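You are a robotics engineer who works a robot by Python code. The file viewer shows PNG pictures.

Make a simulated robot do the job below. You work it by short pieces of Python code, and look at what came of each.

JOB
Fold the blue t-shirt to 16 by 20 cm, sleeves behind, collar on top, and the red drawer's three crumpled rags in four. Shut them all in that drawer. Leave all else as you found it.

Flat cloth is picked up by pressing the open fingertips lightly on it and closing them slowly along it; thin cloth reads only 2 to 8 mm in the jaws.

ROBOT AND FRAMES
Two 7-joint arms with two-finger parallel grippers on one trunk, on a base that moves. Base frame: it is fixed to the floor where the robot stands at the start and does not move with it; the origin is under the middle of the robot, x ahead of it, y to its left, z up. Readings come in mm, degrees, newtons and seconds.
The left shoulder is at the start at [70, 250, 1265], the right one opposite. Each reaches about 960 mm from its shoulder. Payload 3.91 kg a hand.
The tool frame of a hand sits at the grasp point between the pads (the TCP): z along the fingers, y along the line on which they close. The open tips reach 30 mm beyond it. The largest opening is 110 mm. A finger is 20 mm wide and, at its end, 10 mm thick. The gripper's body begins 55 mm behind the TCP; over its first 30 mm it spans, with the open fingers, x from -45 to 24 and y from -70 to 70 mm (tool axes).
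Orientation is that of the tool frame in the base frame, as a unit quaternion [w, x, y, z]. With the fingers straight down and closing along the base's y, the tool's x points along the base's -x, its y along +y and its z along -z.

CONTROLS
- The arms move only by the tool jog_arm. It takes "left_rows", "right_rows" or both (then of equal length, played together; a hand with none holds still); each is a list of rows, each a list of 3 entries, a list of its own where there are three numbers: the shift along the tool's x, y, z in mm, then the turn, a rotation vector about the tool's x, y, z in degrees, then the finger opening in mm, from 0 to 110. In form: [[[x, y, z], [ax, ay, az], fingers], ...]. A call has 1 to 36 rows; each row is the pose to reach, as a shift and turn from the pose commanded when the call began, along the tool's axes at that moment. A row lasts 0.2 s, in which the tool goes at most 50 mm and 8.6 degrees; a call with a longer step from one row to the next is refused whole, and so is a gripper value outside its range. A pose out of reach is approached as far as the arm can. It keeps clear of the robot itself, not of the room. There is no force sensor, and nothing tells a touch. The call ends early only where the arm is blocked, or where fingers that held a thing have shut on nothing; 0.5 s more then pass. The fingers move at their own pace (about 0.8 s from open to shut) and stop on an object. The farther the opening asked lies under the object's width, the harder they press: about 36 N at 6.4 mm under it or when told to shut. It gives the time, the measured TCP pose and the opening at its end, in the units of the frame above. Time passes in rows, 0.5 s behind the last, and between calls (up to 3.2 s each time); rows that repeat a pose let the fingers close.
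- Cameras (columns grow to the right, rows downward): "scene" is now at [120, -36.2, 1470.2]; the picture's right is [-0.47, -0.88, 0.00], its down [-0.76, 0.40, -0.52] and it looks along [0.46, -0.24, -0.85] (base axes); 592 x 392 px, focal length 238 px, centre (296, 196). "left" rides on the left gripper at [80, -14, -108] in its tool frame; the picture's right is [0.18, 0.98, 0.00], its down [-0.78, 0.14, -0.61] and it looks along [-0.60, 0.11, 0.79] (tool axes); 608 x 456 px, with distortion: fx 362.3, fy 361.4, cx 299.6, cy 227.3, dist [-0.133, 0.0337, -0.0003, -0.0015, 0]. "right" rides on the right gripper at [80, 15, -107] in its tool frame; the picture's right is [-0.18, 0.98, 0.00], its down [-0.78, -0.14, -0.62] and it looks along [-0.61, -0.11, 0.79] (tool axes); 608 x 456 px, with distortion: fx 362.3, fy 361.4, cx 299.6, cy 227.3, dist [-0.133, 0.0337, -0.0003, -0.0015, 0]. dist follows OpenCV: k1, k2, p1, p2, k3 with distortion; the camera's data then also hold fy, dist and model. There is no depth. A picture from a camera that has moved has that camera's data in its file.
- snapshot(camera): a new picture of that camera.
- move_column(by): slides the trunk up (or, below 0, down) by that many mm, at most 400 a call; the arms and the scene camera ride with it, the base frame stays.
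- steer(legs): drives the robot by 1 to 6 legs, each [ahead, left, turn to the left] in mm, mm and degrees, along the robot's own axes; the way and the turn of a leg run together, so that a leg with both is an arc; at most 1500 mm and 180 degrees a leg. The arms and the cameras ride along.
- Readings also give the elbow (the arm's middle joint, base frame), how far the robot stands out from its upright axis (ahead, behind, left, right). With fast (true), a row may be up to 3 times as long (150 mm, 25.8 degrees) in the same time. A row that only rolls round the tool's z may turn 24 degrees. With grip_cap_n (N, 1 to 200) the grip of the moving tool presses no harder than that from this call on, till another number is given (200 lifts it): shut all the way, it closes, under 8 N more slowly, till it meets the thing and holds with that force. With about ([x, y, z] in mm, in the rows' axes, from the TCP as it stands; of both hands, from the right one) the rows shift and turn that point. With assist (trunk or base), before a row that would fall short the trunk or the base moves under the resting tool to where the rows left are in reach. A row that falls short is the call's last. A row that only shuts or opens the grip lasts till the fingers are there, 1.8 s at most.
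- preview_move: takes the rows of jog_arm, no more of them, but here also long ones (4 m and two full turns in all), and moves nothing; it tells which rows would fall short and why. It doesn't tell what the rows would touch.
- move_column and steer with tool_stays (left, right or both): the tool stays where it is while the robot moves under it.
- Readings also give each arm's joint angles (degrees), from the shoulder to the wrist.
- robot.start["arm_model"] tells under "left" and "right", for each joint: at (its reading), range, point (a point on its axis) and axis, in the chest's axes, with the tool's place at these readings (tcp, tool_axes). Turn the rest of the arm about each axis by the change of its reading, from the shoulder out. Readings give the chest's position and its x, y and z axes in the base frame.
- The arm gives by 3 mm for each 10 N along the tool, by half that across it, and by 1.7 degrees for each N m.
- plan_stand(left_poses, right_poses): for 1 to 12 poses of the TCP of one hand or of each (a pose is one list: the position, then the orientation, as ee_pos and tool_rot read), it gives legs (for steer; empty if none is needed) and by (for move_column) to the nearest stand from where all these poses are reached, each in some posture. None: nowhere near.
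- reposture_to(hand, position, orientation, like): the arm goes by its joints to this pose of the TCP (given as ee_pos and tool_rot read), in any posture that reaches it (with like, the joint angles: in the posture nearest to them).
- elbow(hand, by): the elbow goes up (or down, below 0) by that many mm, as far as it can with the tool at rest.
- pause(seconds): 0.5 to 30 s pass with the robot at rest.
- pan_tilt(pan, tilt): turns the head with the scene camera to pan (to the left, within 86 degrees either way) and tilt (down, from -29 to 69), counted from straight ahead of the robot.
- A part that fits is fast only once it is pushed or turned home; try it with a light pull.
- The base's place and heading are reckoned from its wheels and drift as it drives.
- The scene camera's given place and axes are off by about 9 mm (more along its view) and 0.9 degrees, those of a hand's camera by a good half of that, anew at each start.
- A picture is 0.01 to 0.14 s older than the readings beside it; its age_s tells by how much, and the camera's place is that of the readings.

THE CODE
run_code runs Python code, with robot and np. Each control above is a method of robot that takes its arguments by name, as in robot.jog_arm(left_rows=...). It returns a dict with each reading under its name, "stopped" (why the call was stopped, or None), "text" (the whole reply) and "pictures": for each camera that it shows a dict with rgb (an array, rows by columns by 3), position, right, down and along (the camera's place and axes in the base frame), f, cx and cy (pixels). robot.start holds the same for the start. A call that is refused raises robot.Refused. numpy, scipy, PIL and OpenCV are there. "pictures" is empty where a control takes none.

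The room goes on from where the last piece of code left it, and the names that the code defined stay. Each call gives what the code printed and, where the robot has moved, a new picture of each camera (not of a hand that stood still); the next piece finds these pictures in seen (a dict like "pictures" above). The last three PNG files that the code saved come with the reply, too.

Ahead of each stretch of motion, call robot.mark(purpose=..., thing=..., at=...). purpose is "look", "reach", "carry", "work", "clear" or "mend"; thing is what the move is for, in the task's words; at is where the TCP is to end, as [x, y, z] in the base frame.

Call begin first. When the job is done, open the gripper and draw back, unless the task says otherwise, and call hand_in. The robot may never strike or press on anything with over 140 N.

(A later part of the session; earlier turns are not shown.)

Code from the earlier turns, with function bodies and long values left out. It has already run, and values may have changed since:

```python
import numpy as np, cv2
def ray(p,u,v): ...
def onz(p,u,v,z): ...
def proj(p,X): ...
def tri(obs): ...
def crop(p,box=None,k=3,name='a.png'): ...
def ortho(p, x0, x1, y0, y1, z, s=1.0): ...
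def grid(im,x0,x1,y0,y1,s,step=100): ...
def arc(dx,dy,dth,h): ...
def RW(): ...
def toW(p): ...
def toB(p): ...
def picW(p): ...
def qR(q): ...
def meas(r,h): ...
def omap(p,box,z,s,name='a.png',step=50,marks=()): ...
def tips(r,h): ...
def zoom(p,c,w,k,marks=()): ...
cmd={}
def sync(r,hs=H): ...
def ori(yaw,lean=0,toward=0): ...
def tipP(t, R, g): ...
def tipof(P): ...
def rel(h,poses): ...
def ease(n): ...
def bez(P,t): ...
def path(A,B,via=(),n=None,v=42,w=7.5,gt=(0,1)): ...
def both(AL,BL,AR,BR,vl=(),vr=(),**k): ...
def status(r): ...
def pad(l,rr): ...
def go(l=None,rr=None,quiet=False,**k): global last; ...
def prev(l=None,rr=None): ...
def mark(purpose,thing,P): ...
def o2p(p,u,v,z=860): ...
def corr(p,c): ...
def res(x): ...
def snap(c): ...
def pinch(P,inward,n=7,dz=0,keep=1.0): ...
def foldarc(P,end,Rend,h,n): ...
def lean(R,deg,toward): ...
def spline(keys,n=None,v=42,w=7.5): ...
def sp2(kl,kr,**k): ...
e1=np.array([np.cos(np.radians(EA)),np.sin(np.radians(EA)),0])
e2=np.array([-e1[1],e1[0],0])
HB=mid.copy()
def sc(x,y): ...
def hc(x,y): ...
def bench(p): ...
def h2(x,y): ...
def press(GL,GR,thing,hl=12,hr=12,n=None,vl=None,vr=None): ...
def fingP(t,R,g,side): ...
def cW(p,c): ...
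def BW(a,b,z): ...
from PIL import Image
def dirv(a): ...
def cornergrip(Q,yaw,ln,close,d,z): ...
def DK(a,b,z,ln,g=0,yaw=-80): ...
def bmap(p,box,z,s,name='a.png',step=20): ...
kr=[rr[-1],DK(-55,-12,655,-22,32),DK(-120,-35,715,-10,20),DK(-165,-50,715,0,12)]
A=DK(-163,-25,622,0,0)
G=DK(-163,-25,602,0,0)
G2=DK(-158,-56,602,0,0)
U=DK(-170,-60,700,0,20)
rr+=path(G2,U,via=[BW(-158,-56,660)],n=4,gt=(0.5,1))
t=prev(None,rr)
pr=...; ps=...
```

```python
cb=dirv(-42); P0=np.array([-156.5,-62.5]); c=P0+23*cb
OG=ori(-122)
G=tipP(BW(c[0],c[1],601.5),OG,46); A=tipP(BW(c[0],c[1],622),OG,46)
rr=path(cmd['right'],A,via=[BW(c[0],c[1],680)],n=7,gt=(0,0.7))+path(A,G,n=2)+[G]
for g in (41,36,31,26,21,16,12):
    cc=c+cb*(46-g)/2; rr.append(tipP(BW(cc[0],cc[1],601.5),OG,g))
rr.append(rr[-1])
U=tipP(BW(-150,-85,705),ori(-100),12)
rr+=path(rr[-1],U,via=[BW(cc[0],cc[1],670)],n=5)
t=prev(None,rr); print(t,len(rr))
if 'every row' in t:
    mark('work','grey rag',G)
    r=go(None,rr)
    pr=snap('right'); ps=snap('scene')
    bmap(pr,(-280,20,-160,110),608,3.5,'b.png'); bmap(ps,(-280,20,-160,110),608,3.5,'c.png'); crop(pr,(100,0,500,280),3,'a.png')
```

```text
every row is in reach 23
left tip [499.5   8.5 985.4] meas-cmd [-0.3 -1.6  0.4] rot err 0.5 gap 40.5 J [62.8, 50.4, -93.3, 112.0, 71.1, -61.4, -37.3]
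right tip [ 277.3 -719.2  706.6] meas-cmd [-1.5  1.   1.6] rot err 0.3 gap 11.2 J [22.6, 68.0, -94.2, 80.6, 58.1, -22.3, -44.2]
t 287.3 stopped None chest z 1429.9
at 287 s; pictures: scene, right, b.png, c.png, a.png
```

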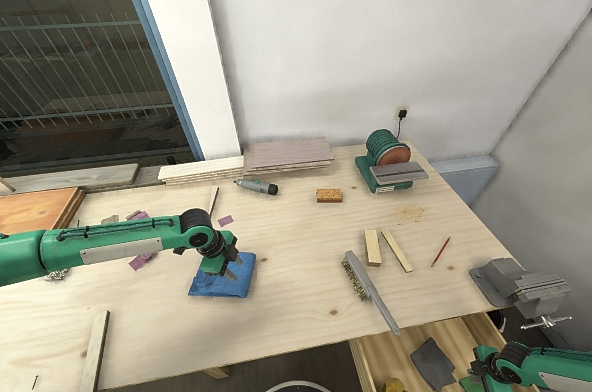

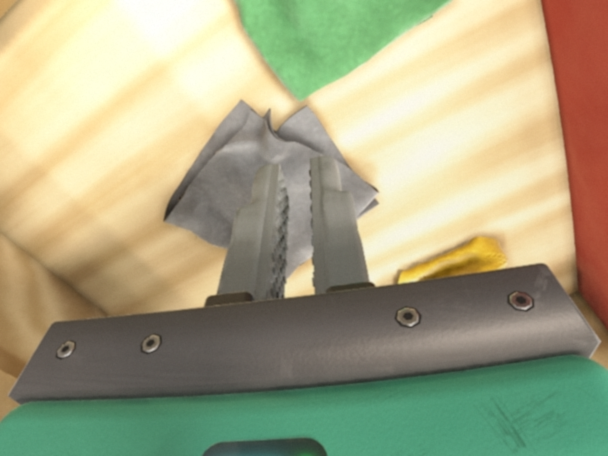

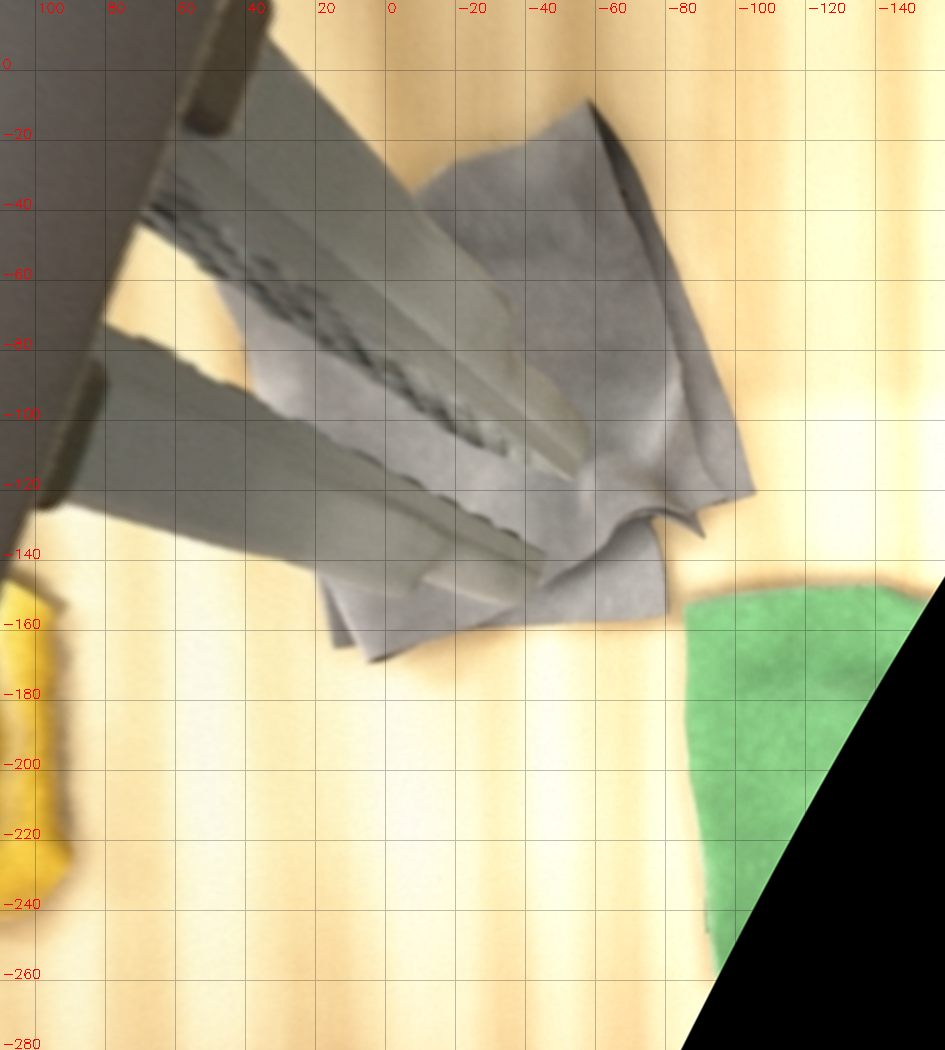

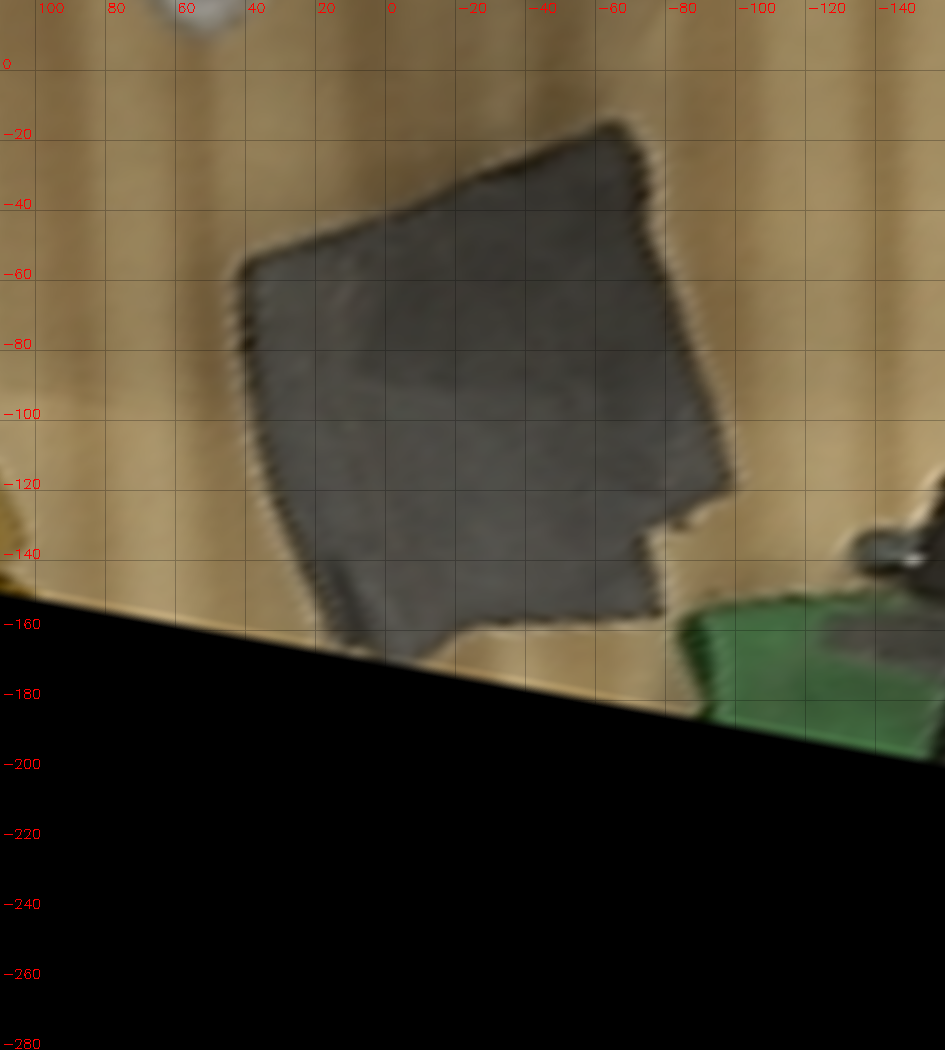

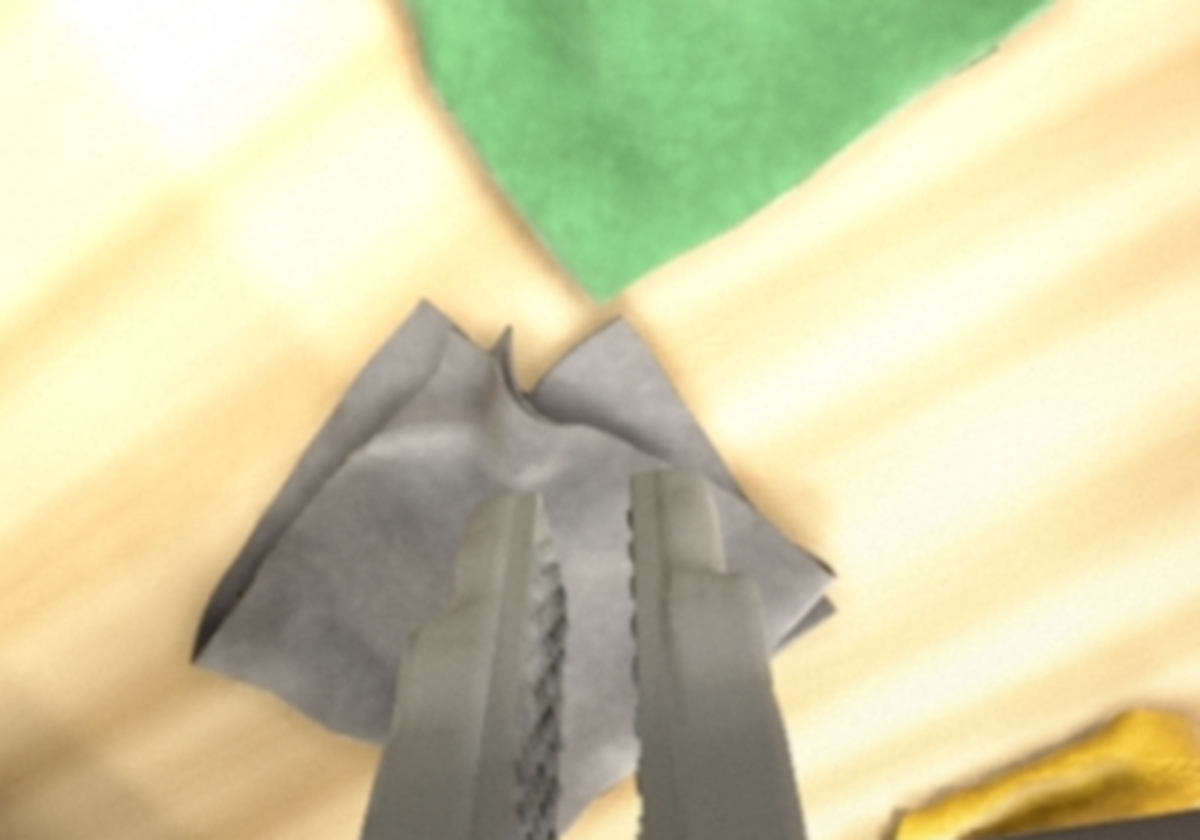

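```python
E=tipP(BW(-178,178,775),ori(-85),50)
rr=path(cmd['right'],E,via=[BW(-165,30,790)])
t=prev(None,rr); print(t,len(rr))
if 'every row' in t:
    mark('reach','yellow rag',E)
    r=go(None,rr)
    pr=snap('right')
    bmap(pr,(-300,-60,30,270),625,4,'b.png'); crop(pr,(150,0,450,220),4,'a.png')
```

```text
every row is in reach 9
left tip [499.7   9.  985.3] meas-cmd [-0.2 -1.1  0.3] rot err 0.3 gap 40.5 J [62.8, 50.4, -93.3, 112.0, 71.1, -61.4, -37.3]
right tip [ 204.9 -464.7  777. ] meas-cmd [-0.7  1.4  2. ] rot err 0.4 gap 50.2 J [14.2, 60.5, -90.3, 115.0, 16.9, -55.9, -14.1]
t 289.5 stopped None chest z 1429.3
at 289 s; pictures: scene, right, b.png, a.png
```

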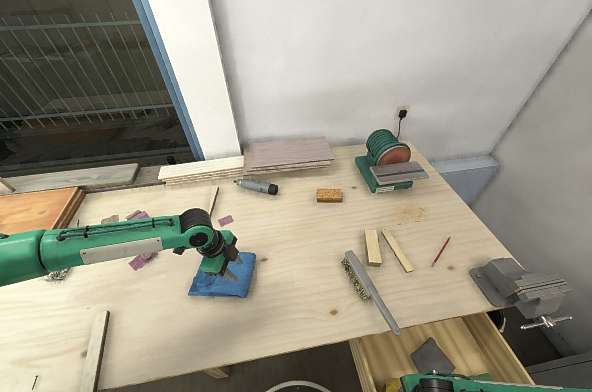

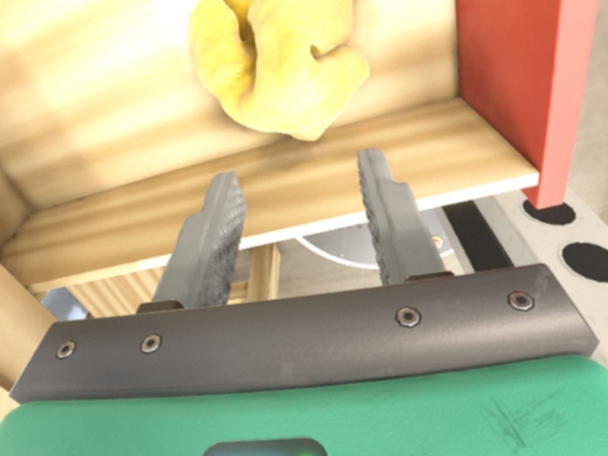

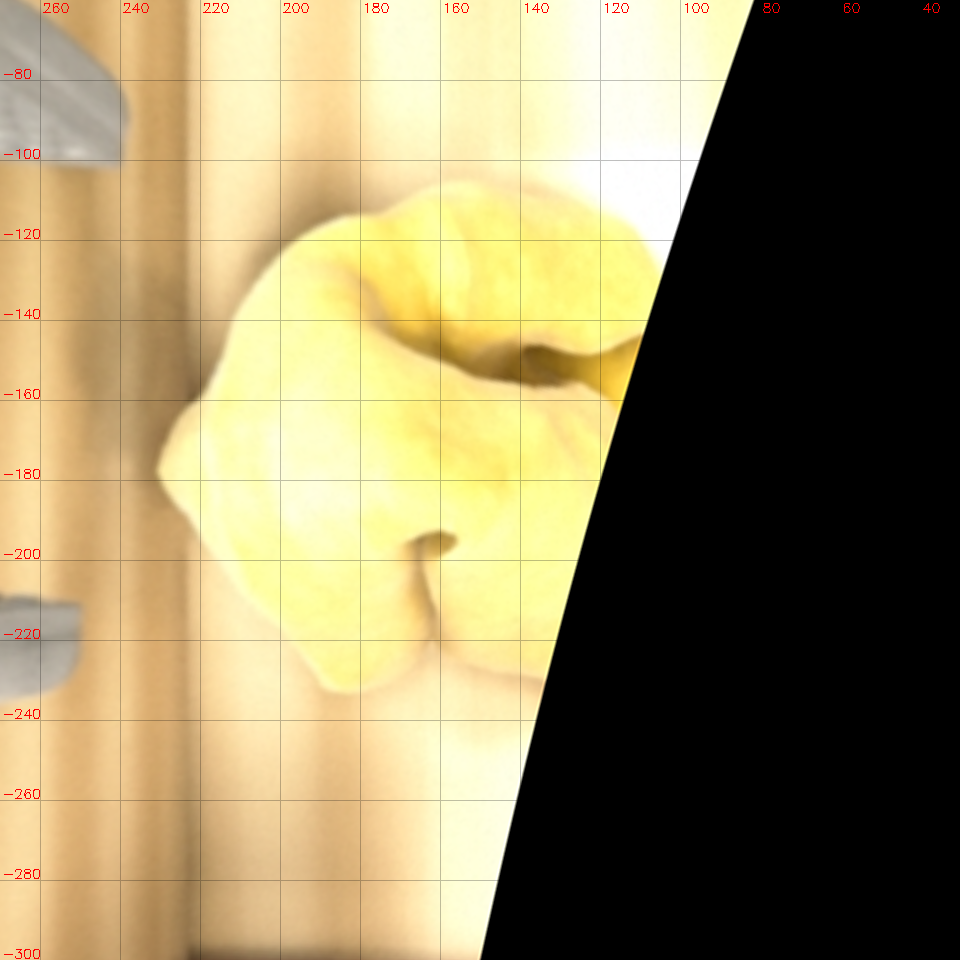

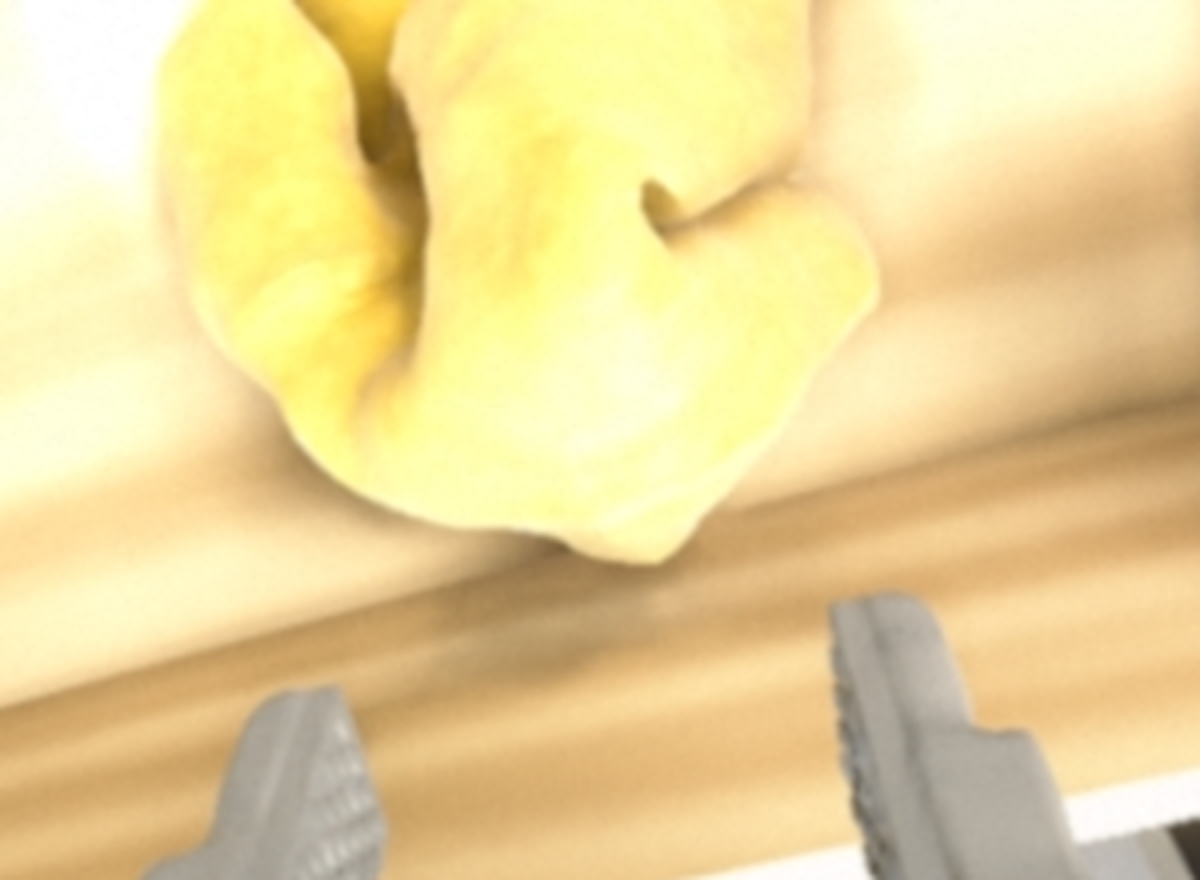

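```python
pY1=pr
E=tipP(BW(-130,124,690),ori(-80,6,190),50)
rr=path(cmd['right'],E,via=[BW(-135,128,750)])
t=prev(None,rr); print(t,len(rr))
if 'every row' in t:
    mark('reach','yellow rag',E)
    r=go(None,rr)
    pr=snap('right')
    bmap(pr,(-260,-60,30,230),625,4,'b.png'); crop(pr,(200,0,550,280),3.4,'a.png')
```

```text
every row is in reach 4
left tip [499.7   8.8 985.3] meas-cmd [-0.1 -1.3  0.3] rot err 0.3 gap 40.5 J [62.8, 50.4, -93.3, 112.0, 71.1, -61.4, -37.2]
right tip [ 261.2 -509.7  691.3] meas-cmd [-1.   1.1  1.3] rot err 0.3 gap 50.2 J [16.3, 55.9, -91.5, 95.8, 14.3, -39.5, -20.2]
t 290.8 stopped None chest z 1429.4
at 291 s; pictures: scene, right, b.png, a.png
```

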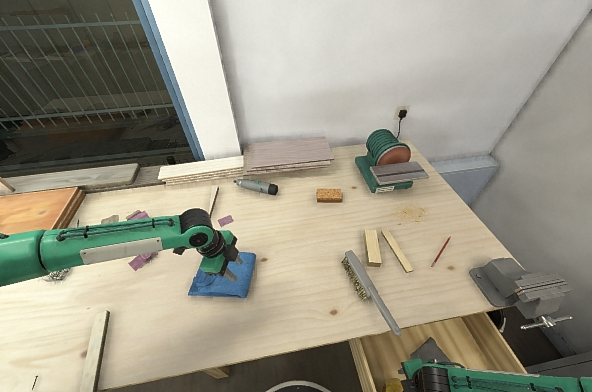

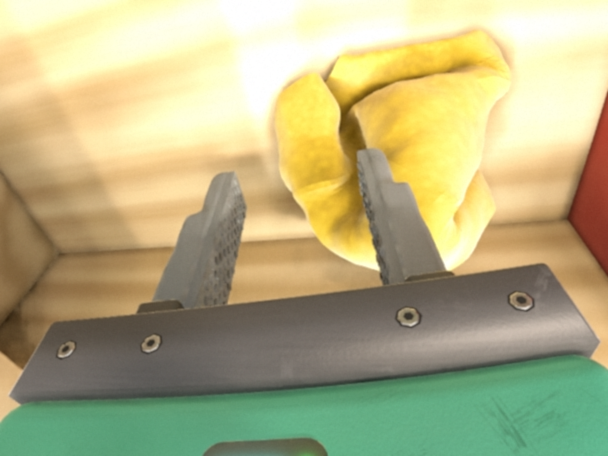

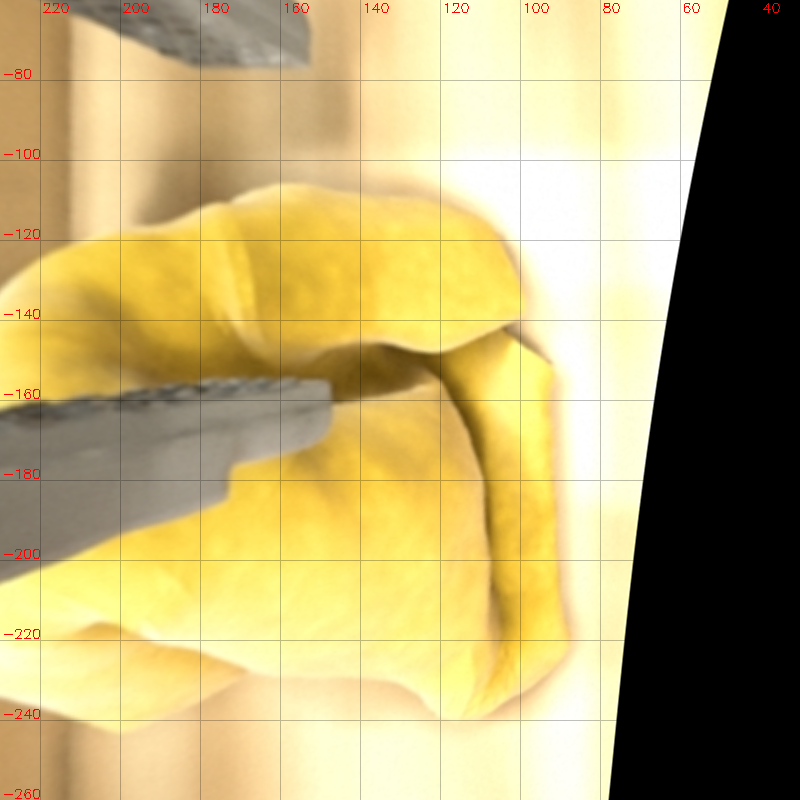

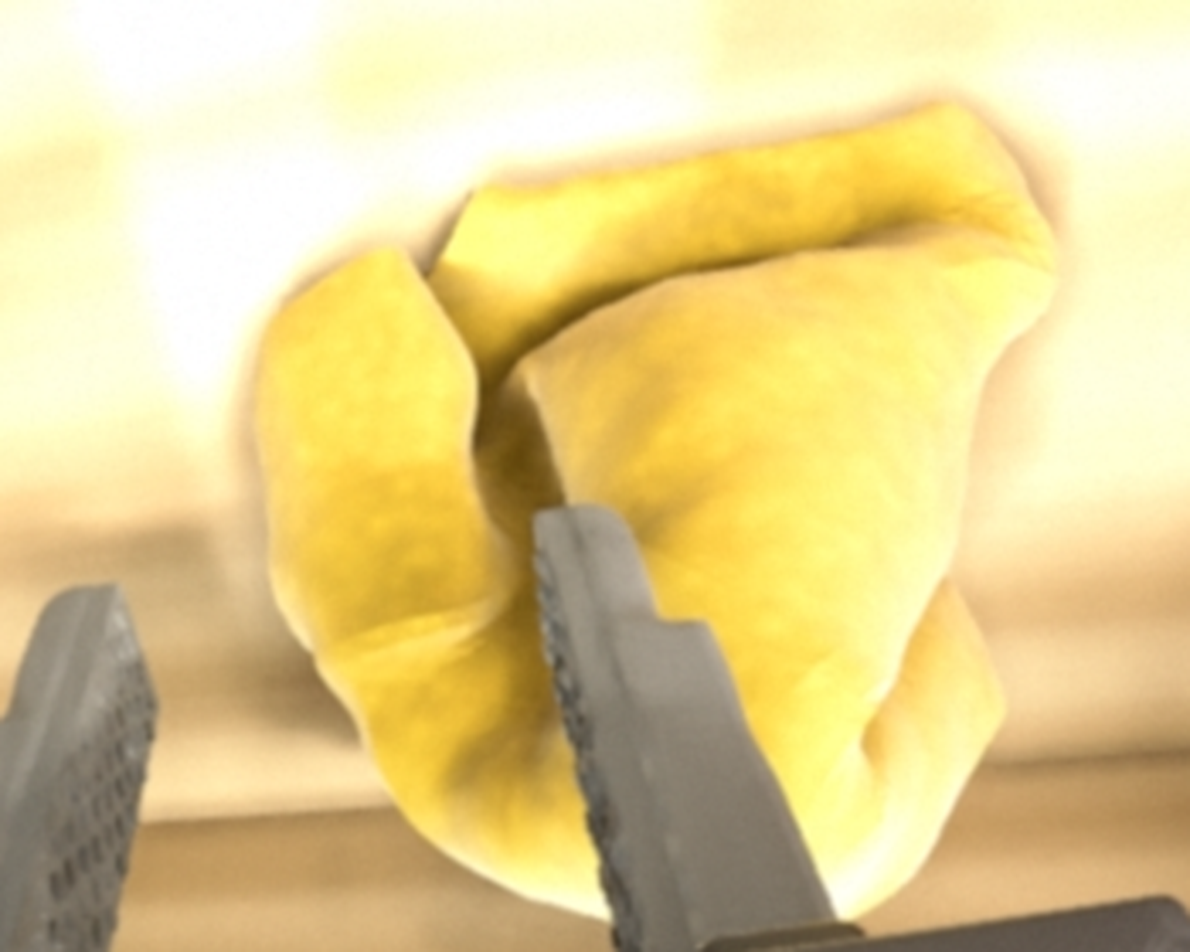

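```python
OY=ori(-80,6,190)
G=tipP(BW(-126,114,621),OY,48)
rr=path(cmd['right'],G,via=[BW(-126,114,670)],n=4)+[G]+[tipP(tipof(G),OY,g) for g in (38,28,18,8,0,0)]
t=prev(None,rr); print(t,len(rr))
if 'every row' in t:
    mark('reach','yellow rag',G)
    r=go(None,rr)
    if r['right_finger_gap']>0.8:
        E=tipP([255,-535,890],ori(-85),0)
        rr=path(cmd['right'],E,via=[BW(-130,114,760)])
        print(prev(None,rr)); mark('carry','yellow rag',E)
        r=go(None,rr)
    pr=snap('right'); ps=snap('scene')
    crop(pr,None,2,'a.png'); crop(ps,(300,270,520,392),5,'b.png')
```

```text
every row is in reach 11
left tip [499.7   8.9 985.2] meas-cmd [-0.2 -1.2  0.2] rot err 0.3 gap 40.5 J [62.8, 50.4, -93.3, 112.0, 71.1, -61.4, -37.3]
right tip [ 266.9 -518.8  622.5] meas-cmd [-1.   1.   1.5] rot err 0.2 gap 2.2 J [14.9, 48.4, -91.5, 80.1, 15.2, -31.2, -21.8]
t 298.8 stopped None chest z 1429.3
every row is in reach
left tip [499.6   8.6 985.3] meas-cmd [-0.3 -1.5  0.3] rot err 0.3 gap 40.5 J [62.8, 50.4, -93.3, 112.0, 71.1, -61.4, -37.3]
right tip [ 254.1 -533.8  891.5] meas-cmd [-1.   1.2  1.5] rot err 0.2 gap 2.2 J [23.8, 78.5, -87.6, 128.3, 32.3, -54.7, -25.6]
t 301.1 stopped None chest z 1429.3
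at 301 s; pictures: scene, right, a.png, b.png
```

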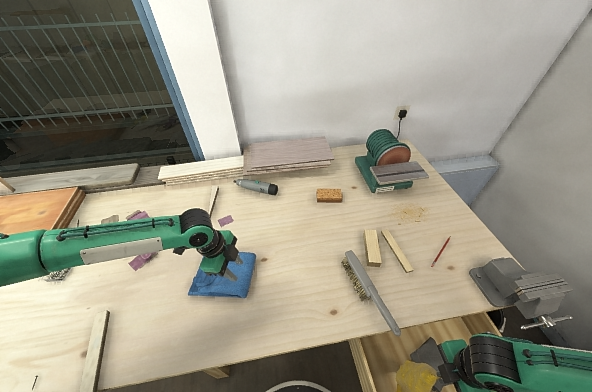

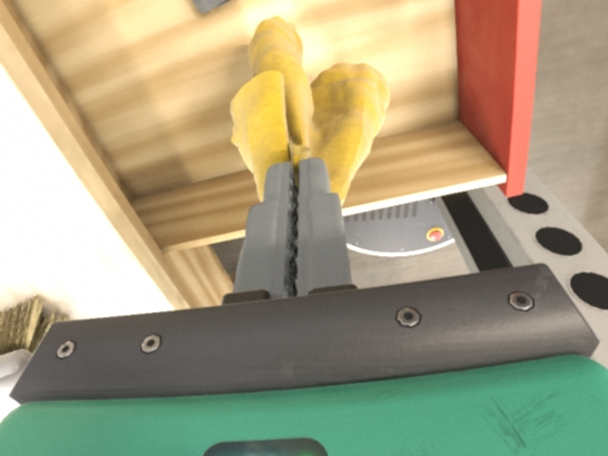

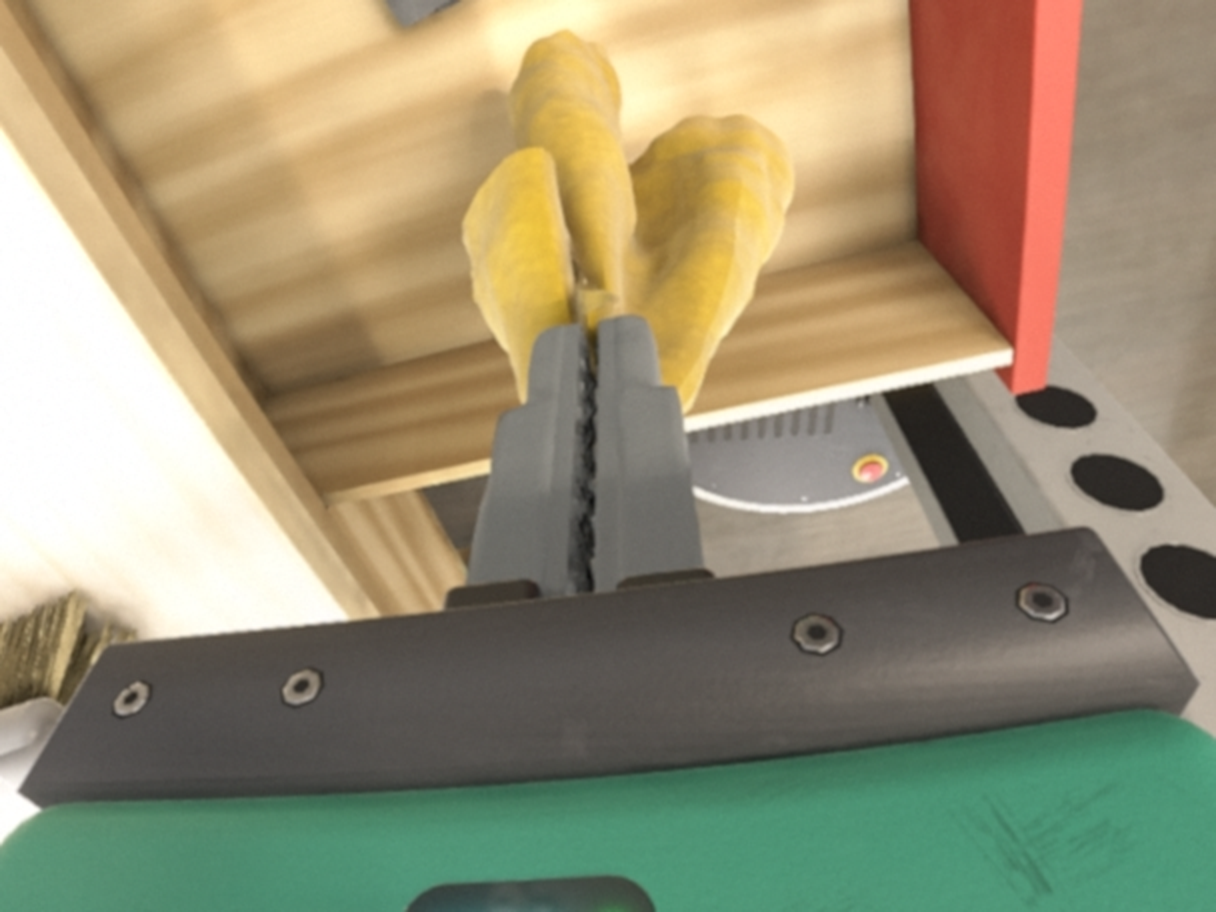

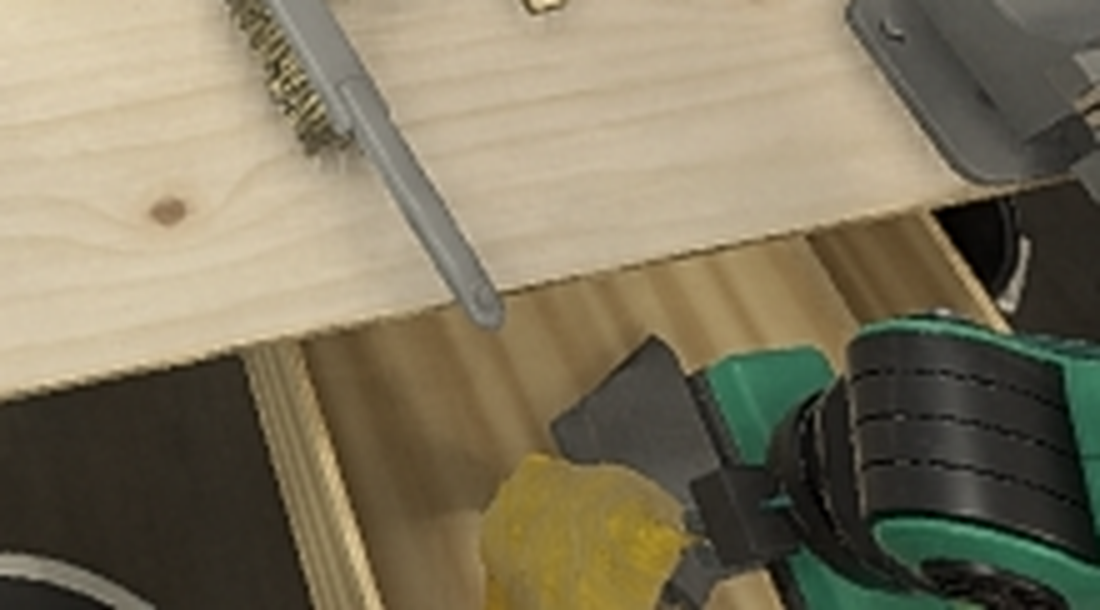

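```python
kr=[cmd['right'],tipP([250,-450,950],ori(-88,10,0),0),tipP([295,-285,968],ori(-90,12,0),0),tipP([430,-195,950],ori(-92,10,0),0),tipP([560,-185,905],ori(-92,10,0),0),tipP([680,-185,880],ori(-92,10,0),0)]
rr=spline(kr,v=40)
t=prev(None,rr); print(t,len(rr))
if 'every row' in t:
    mark('carry','yellow rag',kr[-1])
    r=go(None,rr)
    pr=snap('right'); ps=snap('scene'); pl=snap('left')
    omap(ps,(380,740,-340,-20),855,3,'a.png',step=20)
    omap(pl,(380,740,-340,-20),855,3,'b.png',step=20)
    crop(pr,(200,0,608,330),2.7,'c.png')
```

```text
every row is in reach 21
left tip [499.7  10.  984.8] meas-cmd [-0.1 -0.1 -0.2] rot err 0.3 gap 40.5 J [62.8, 50.5, -93.4, 112.3, 70.8, -61.4, -37.0]
right tip [ 679.9 -186.2  880.3] meas-cmd [ 0.1 -1.2  0.3] rot err 0.4 gap 2.2 J [56.9, 0.4, -75.1, 39.6, 64.4, -81.2, -49.9]
t 309.8 stopped None chest z 1430.1
at 310 s; pictures: scene, right, a.png, b.png, c.png
```

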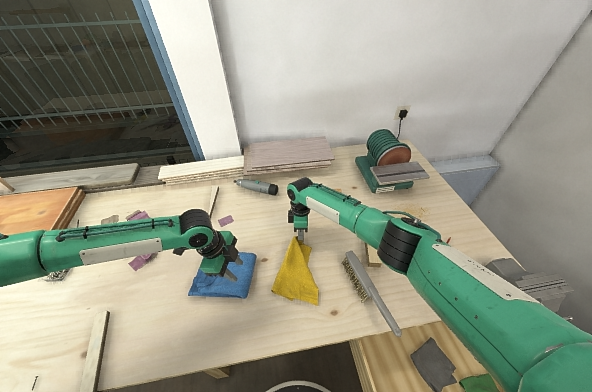

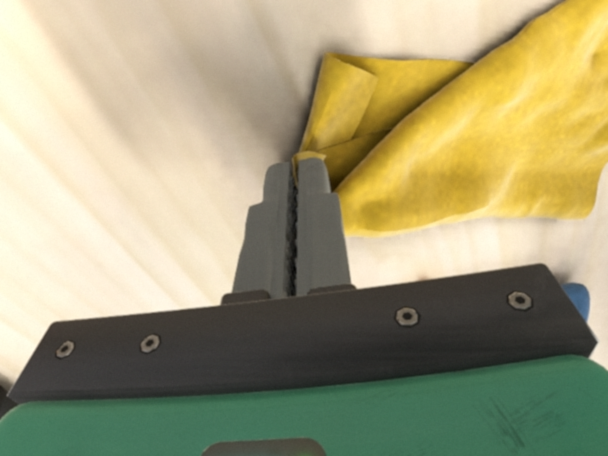

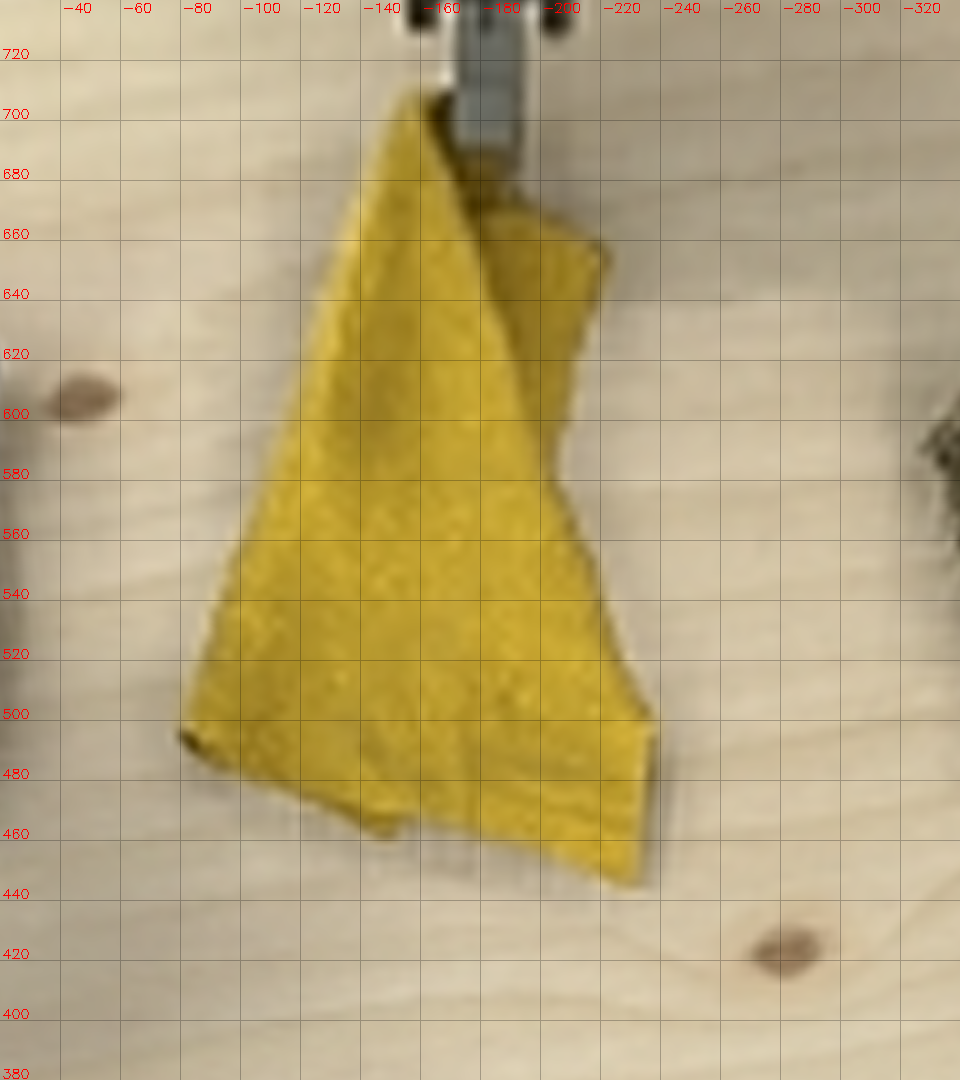

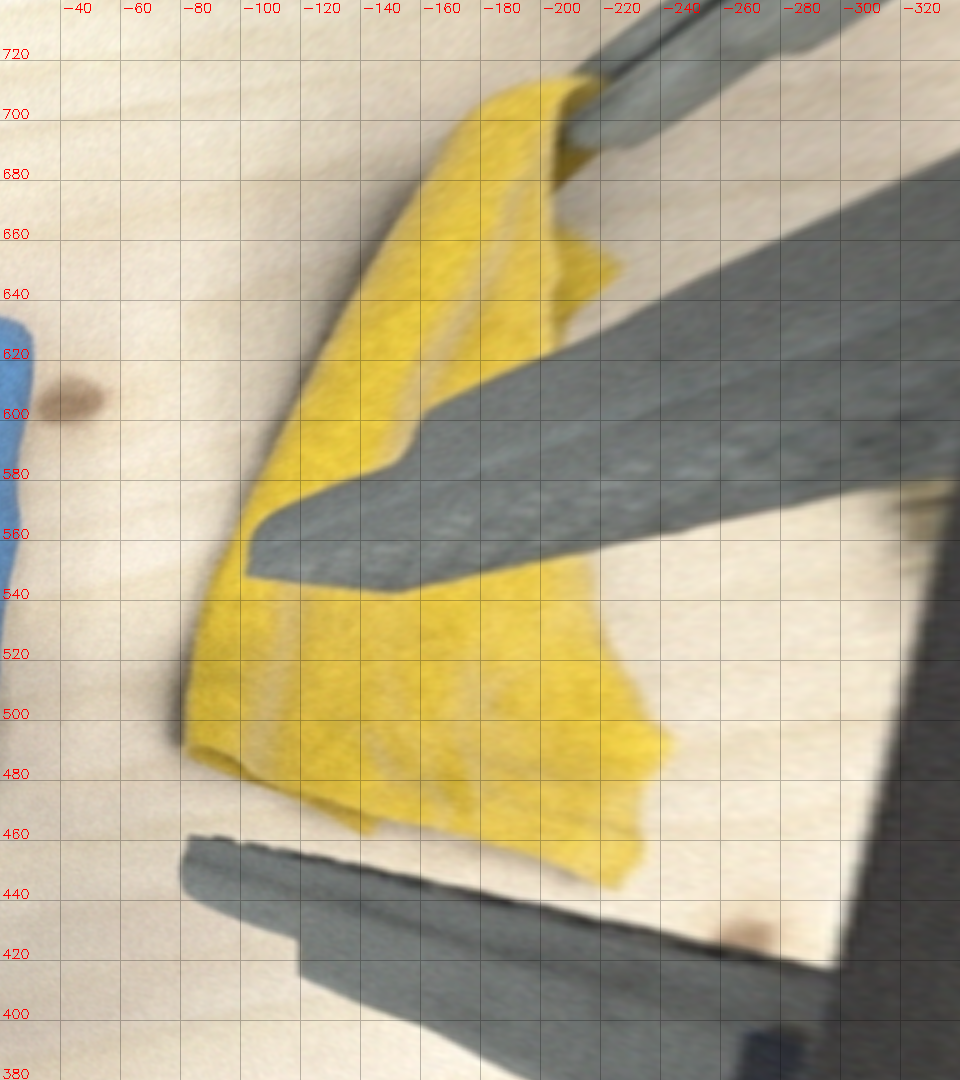

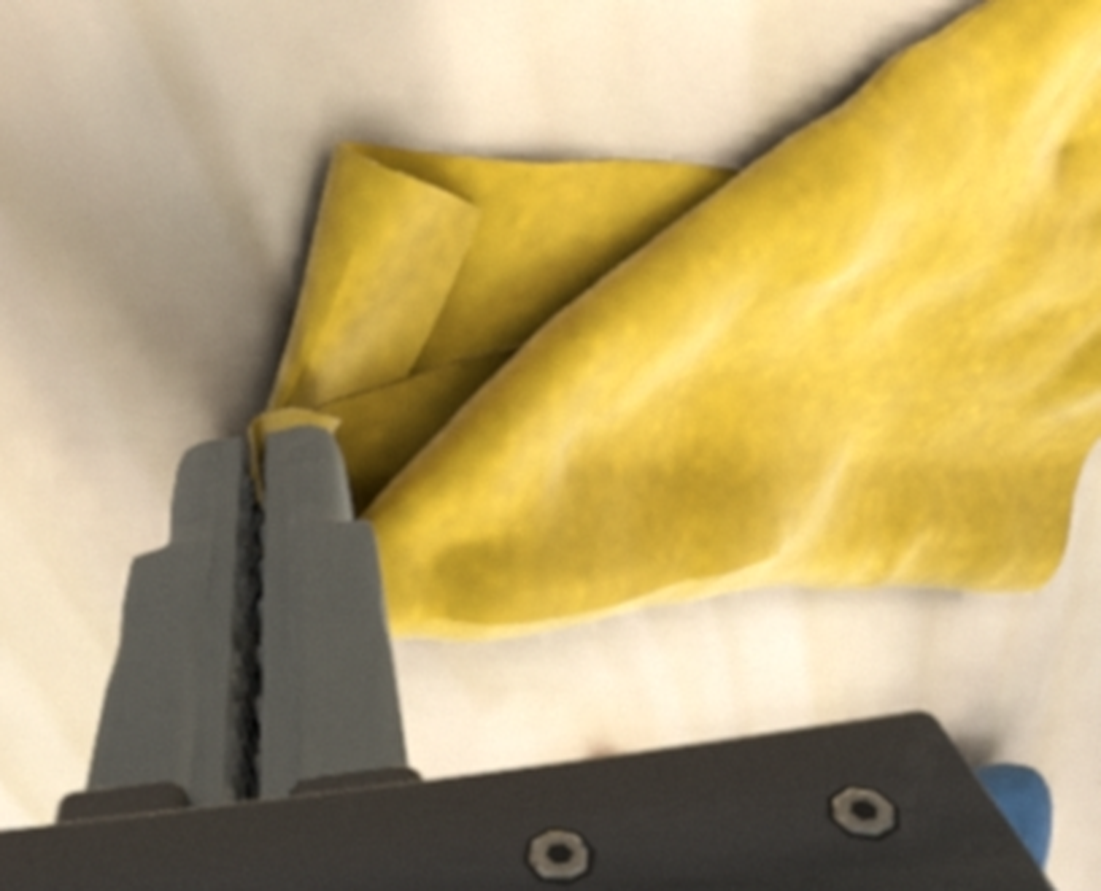

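```python
P=cmd['right']; t0=tipof(P)
rr=[tipP(t0+[2,0,-4],P[1],14),tipP(t0+[4,0,-4],P[1],30),tipP(t0+[5,-2,4],P[1],40)]
E=tipP([470,-205,910],ori(-102),40)
rr+=path(rr[-1],E,via=[t0+[5,-10,90],[500,-215,960]])
t=prev(None,rr); print(t,len(rr))
if 'every row' in t:
    mark('reach','yellow rag',E)
    r=go(None,rr)
    pr=snap('right'); ps=snap('scene'); pl=snap('left')
    omap(pr,(400,620,-300,-80),853,4,'a.png',step=20)
    omap(pl,(380,740,-340,-20),855,3,'b.png',step=20)
    crop(pr,(100,0,450,280),3,'c.png')
```

```text
every row is in reach 11
left tip [499.7   9.9 984.9] meas-cmd [-0.2 -0.2 -0.1] rot err 0.3 gap 40.5 J [62.8, 50.5, -93.3, 112.2, 71.0, -61.4, -37.1]
right tip [ 469.7 -205.2  910.7] meas-cmd [-0.2 -0.1  0.7] rot err 0.3 gap 39.8 J [43.8, 23.8, -80.8, 101.3, 47.0, -87.5, -2.9]
t 313.0 stopped None chest z 1430.1
at 313 s; pictures: scene, right, a.png, b.png, c.png
```

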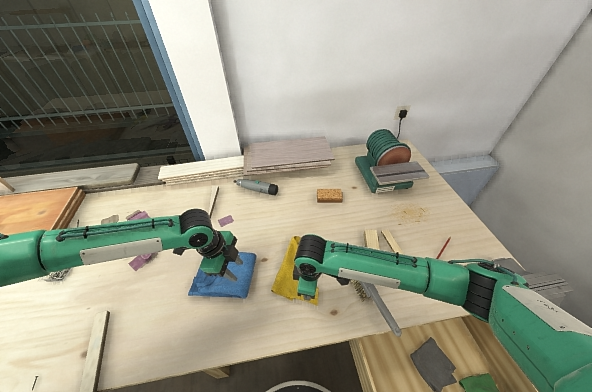

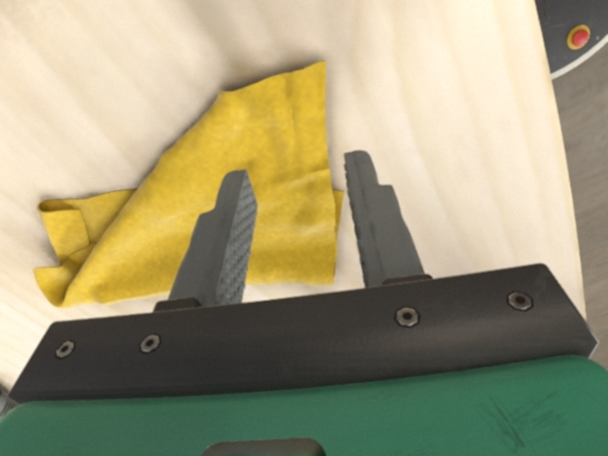

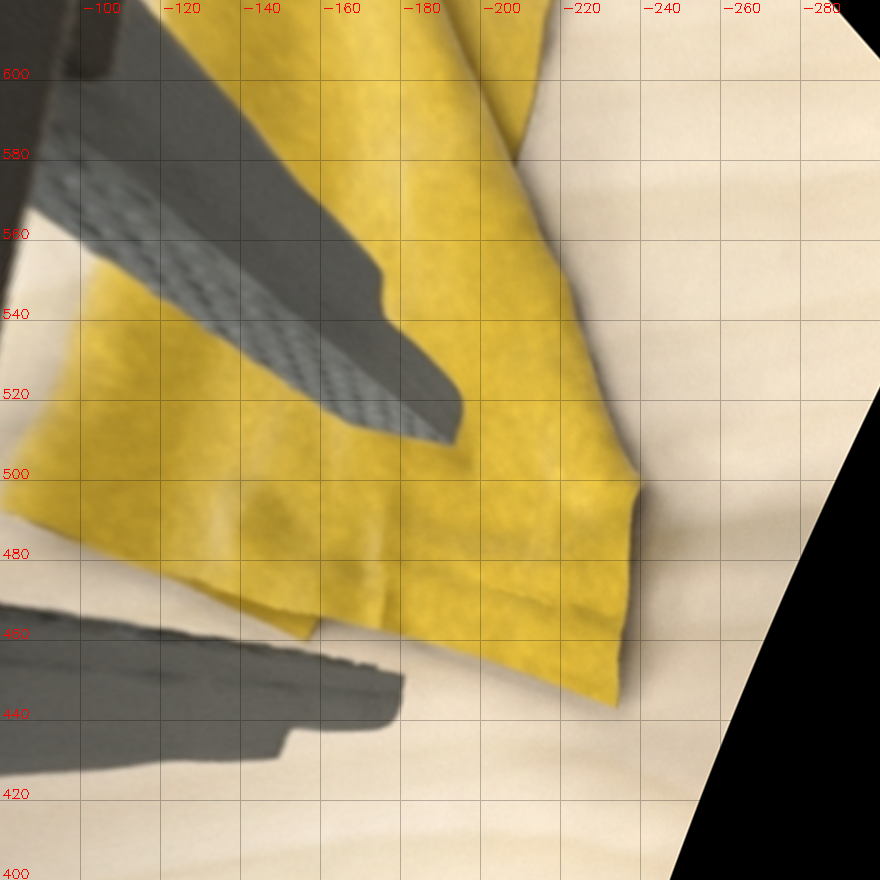

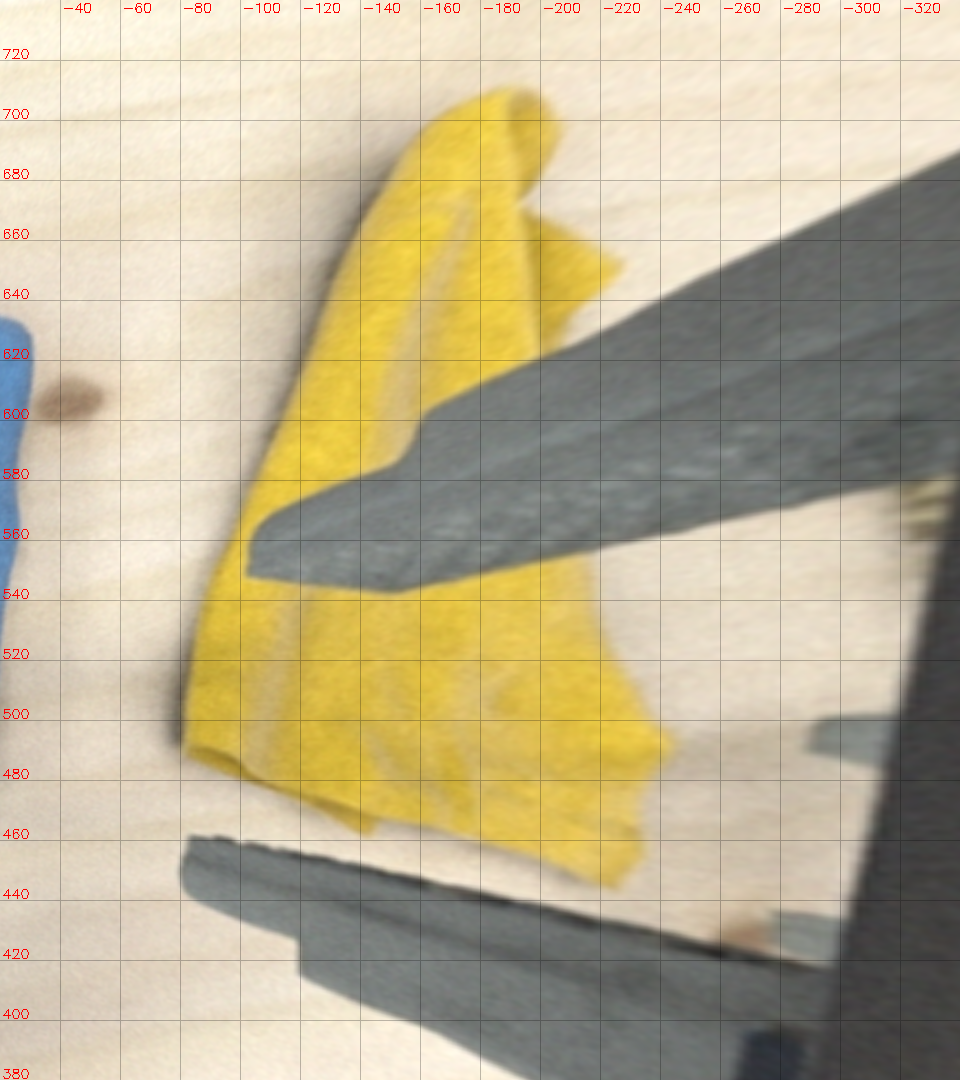

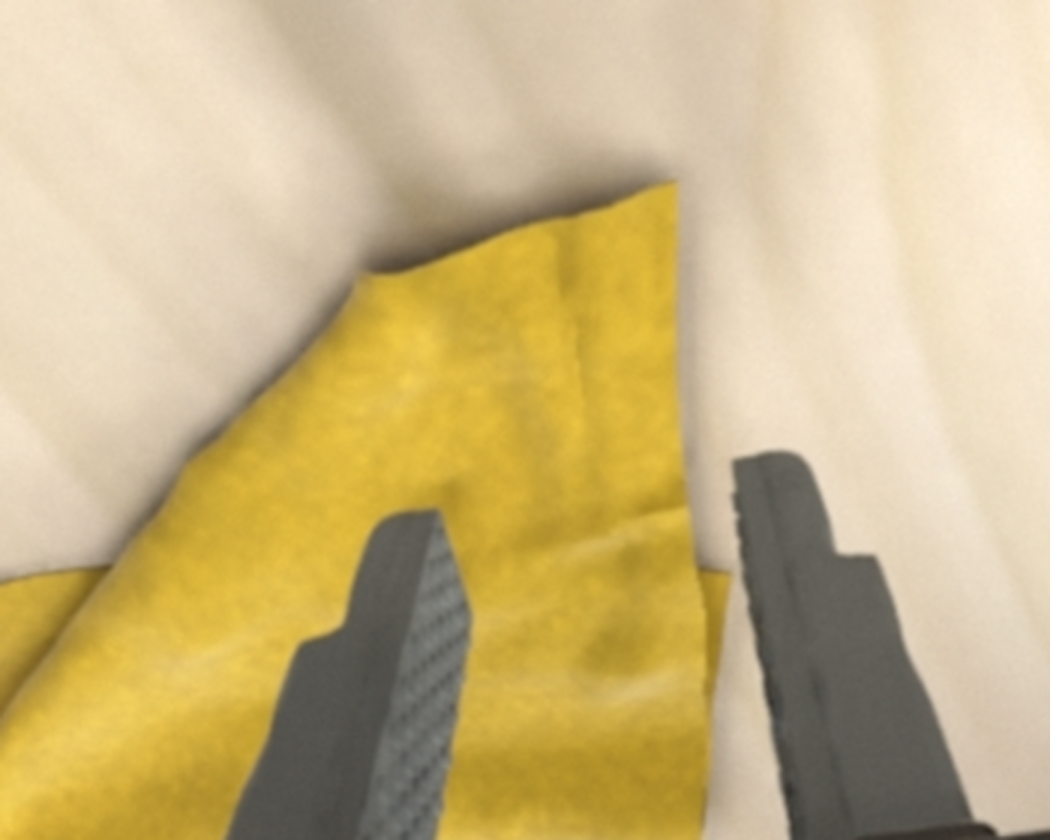

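```python
c=np.array([443,-234.5])+16*dirv(74)+24.5*dirv(-16)
GR=tipP([c[0],c[1],846.3],ori(-106),36); AR=tipP([c[0],c[1],864],ori(-106),36)
rr=path(cmd['right'],AR,via=[[c[0],c[1],890]],n=3,gt=(0.3,0.4))+path(AR,GR,n=2)+[GR]
rr+=pinch(GR,dirv(-16),n=8)
t=prev(None,rr); print(t)
if 'every row' in t:
    mark('reach','yellow rag',GR)
    r=go(None,rr)
    pr=snap('right'); crop(pr,(200,90,400,240),4,'b.png')
```

```text
every row is in reach
left tip [499.5  10.  985. ] meas-cmd [-0.4 -0.1  0. ] rot err 0.3 gap 40.5 J [62.8, 50.5, -93.3, 112.1, 71.0, -61.3, -37.2]
right tip [ 486.1 -229.2  850.3] meas-cmd [-0.7  1.1  4. ] rot err 0.2 gap 2.7 J [41.1, 24.7, -81.8, 93.1, 45.0, -79.3, -4.7]
t 320.9 stopped None chest z 1430.2
at 321 s; pictures: scene, right, b.png
```

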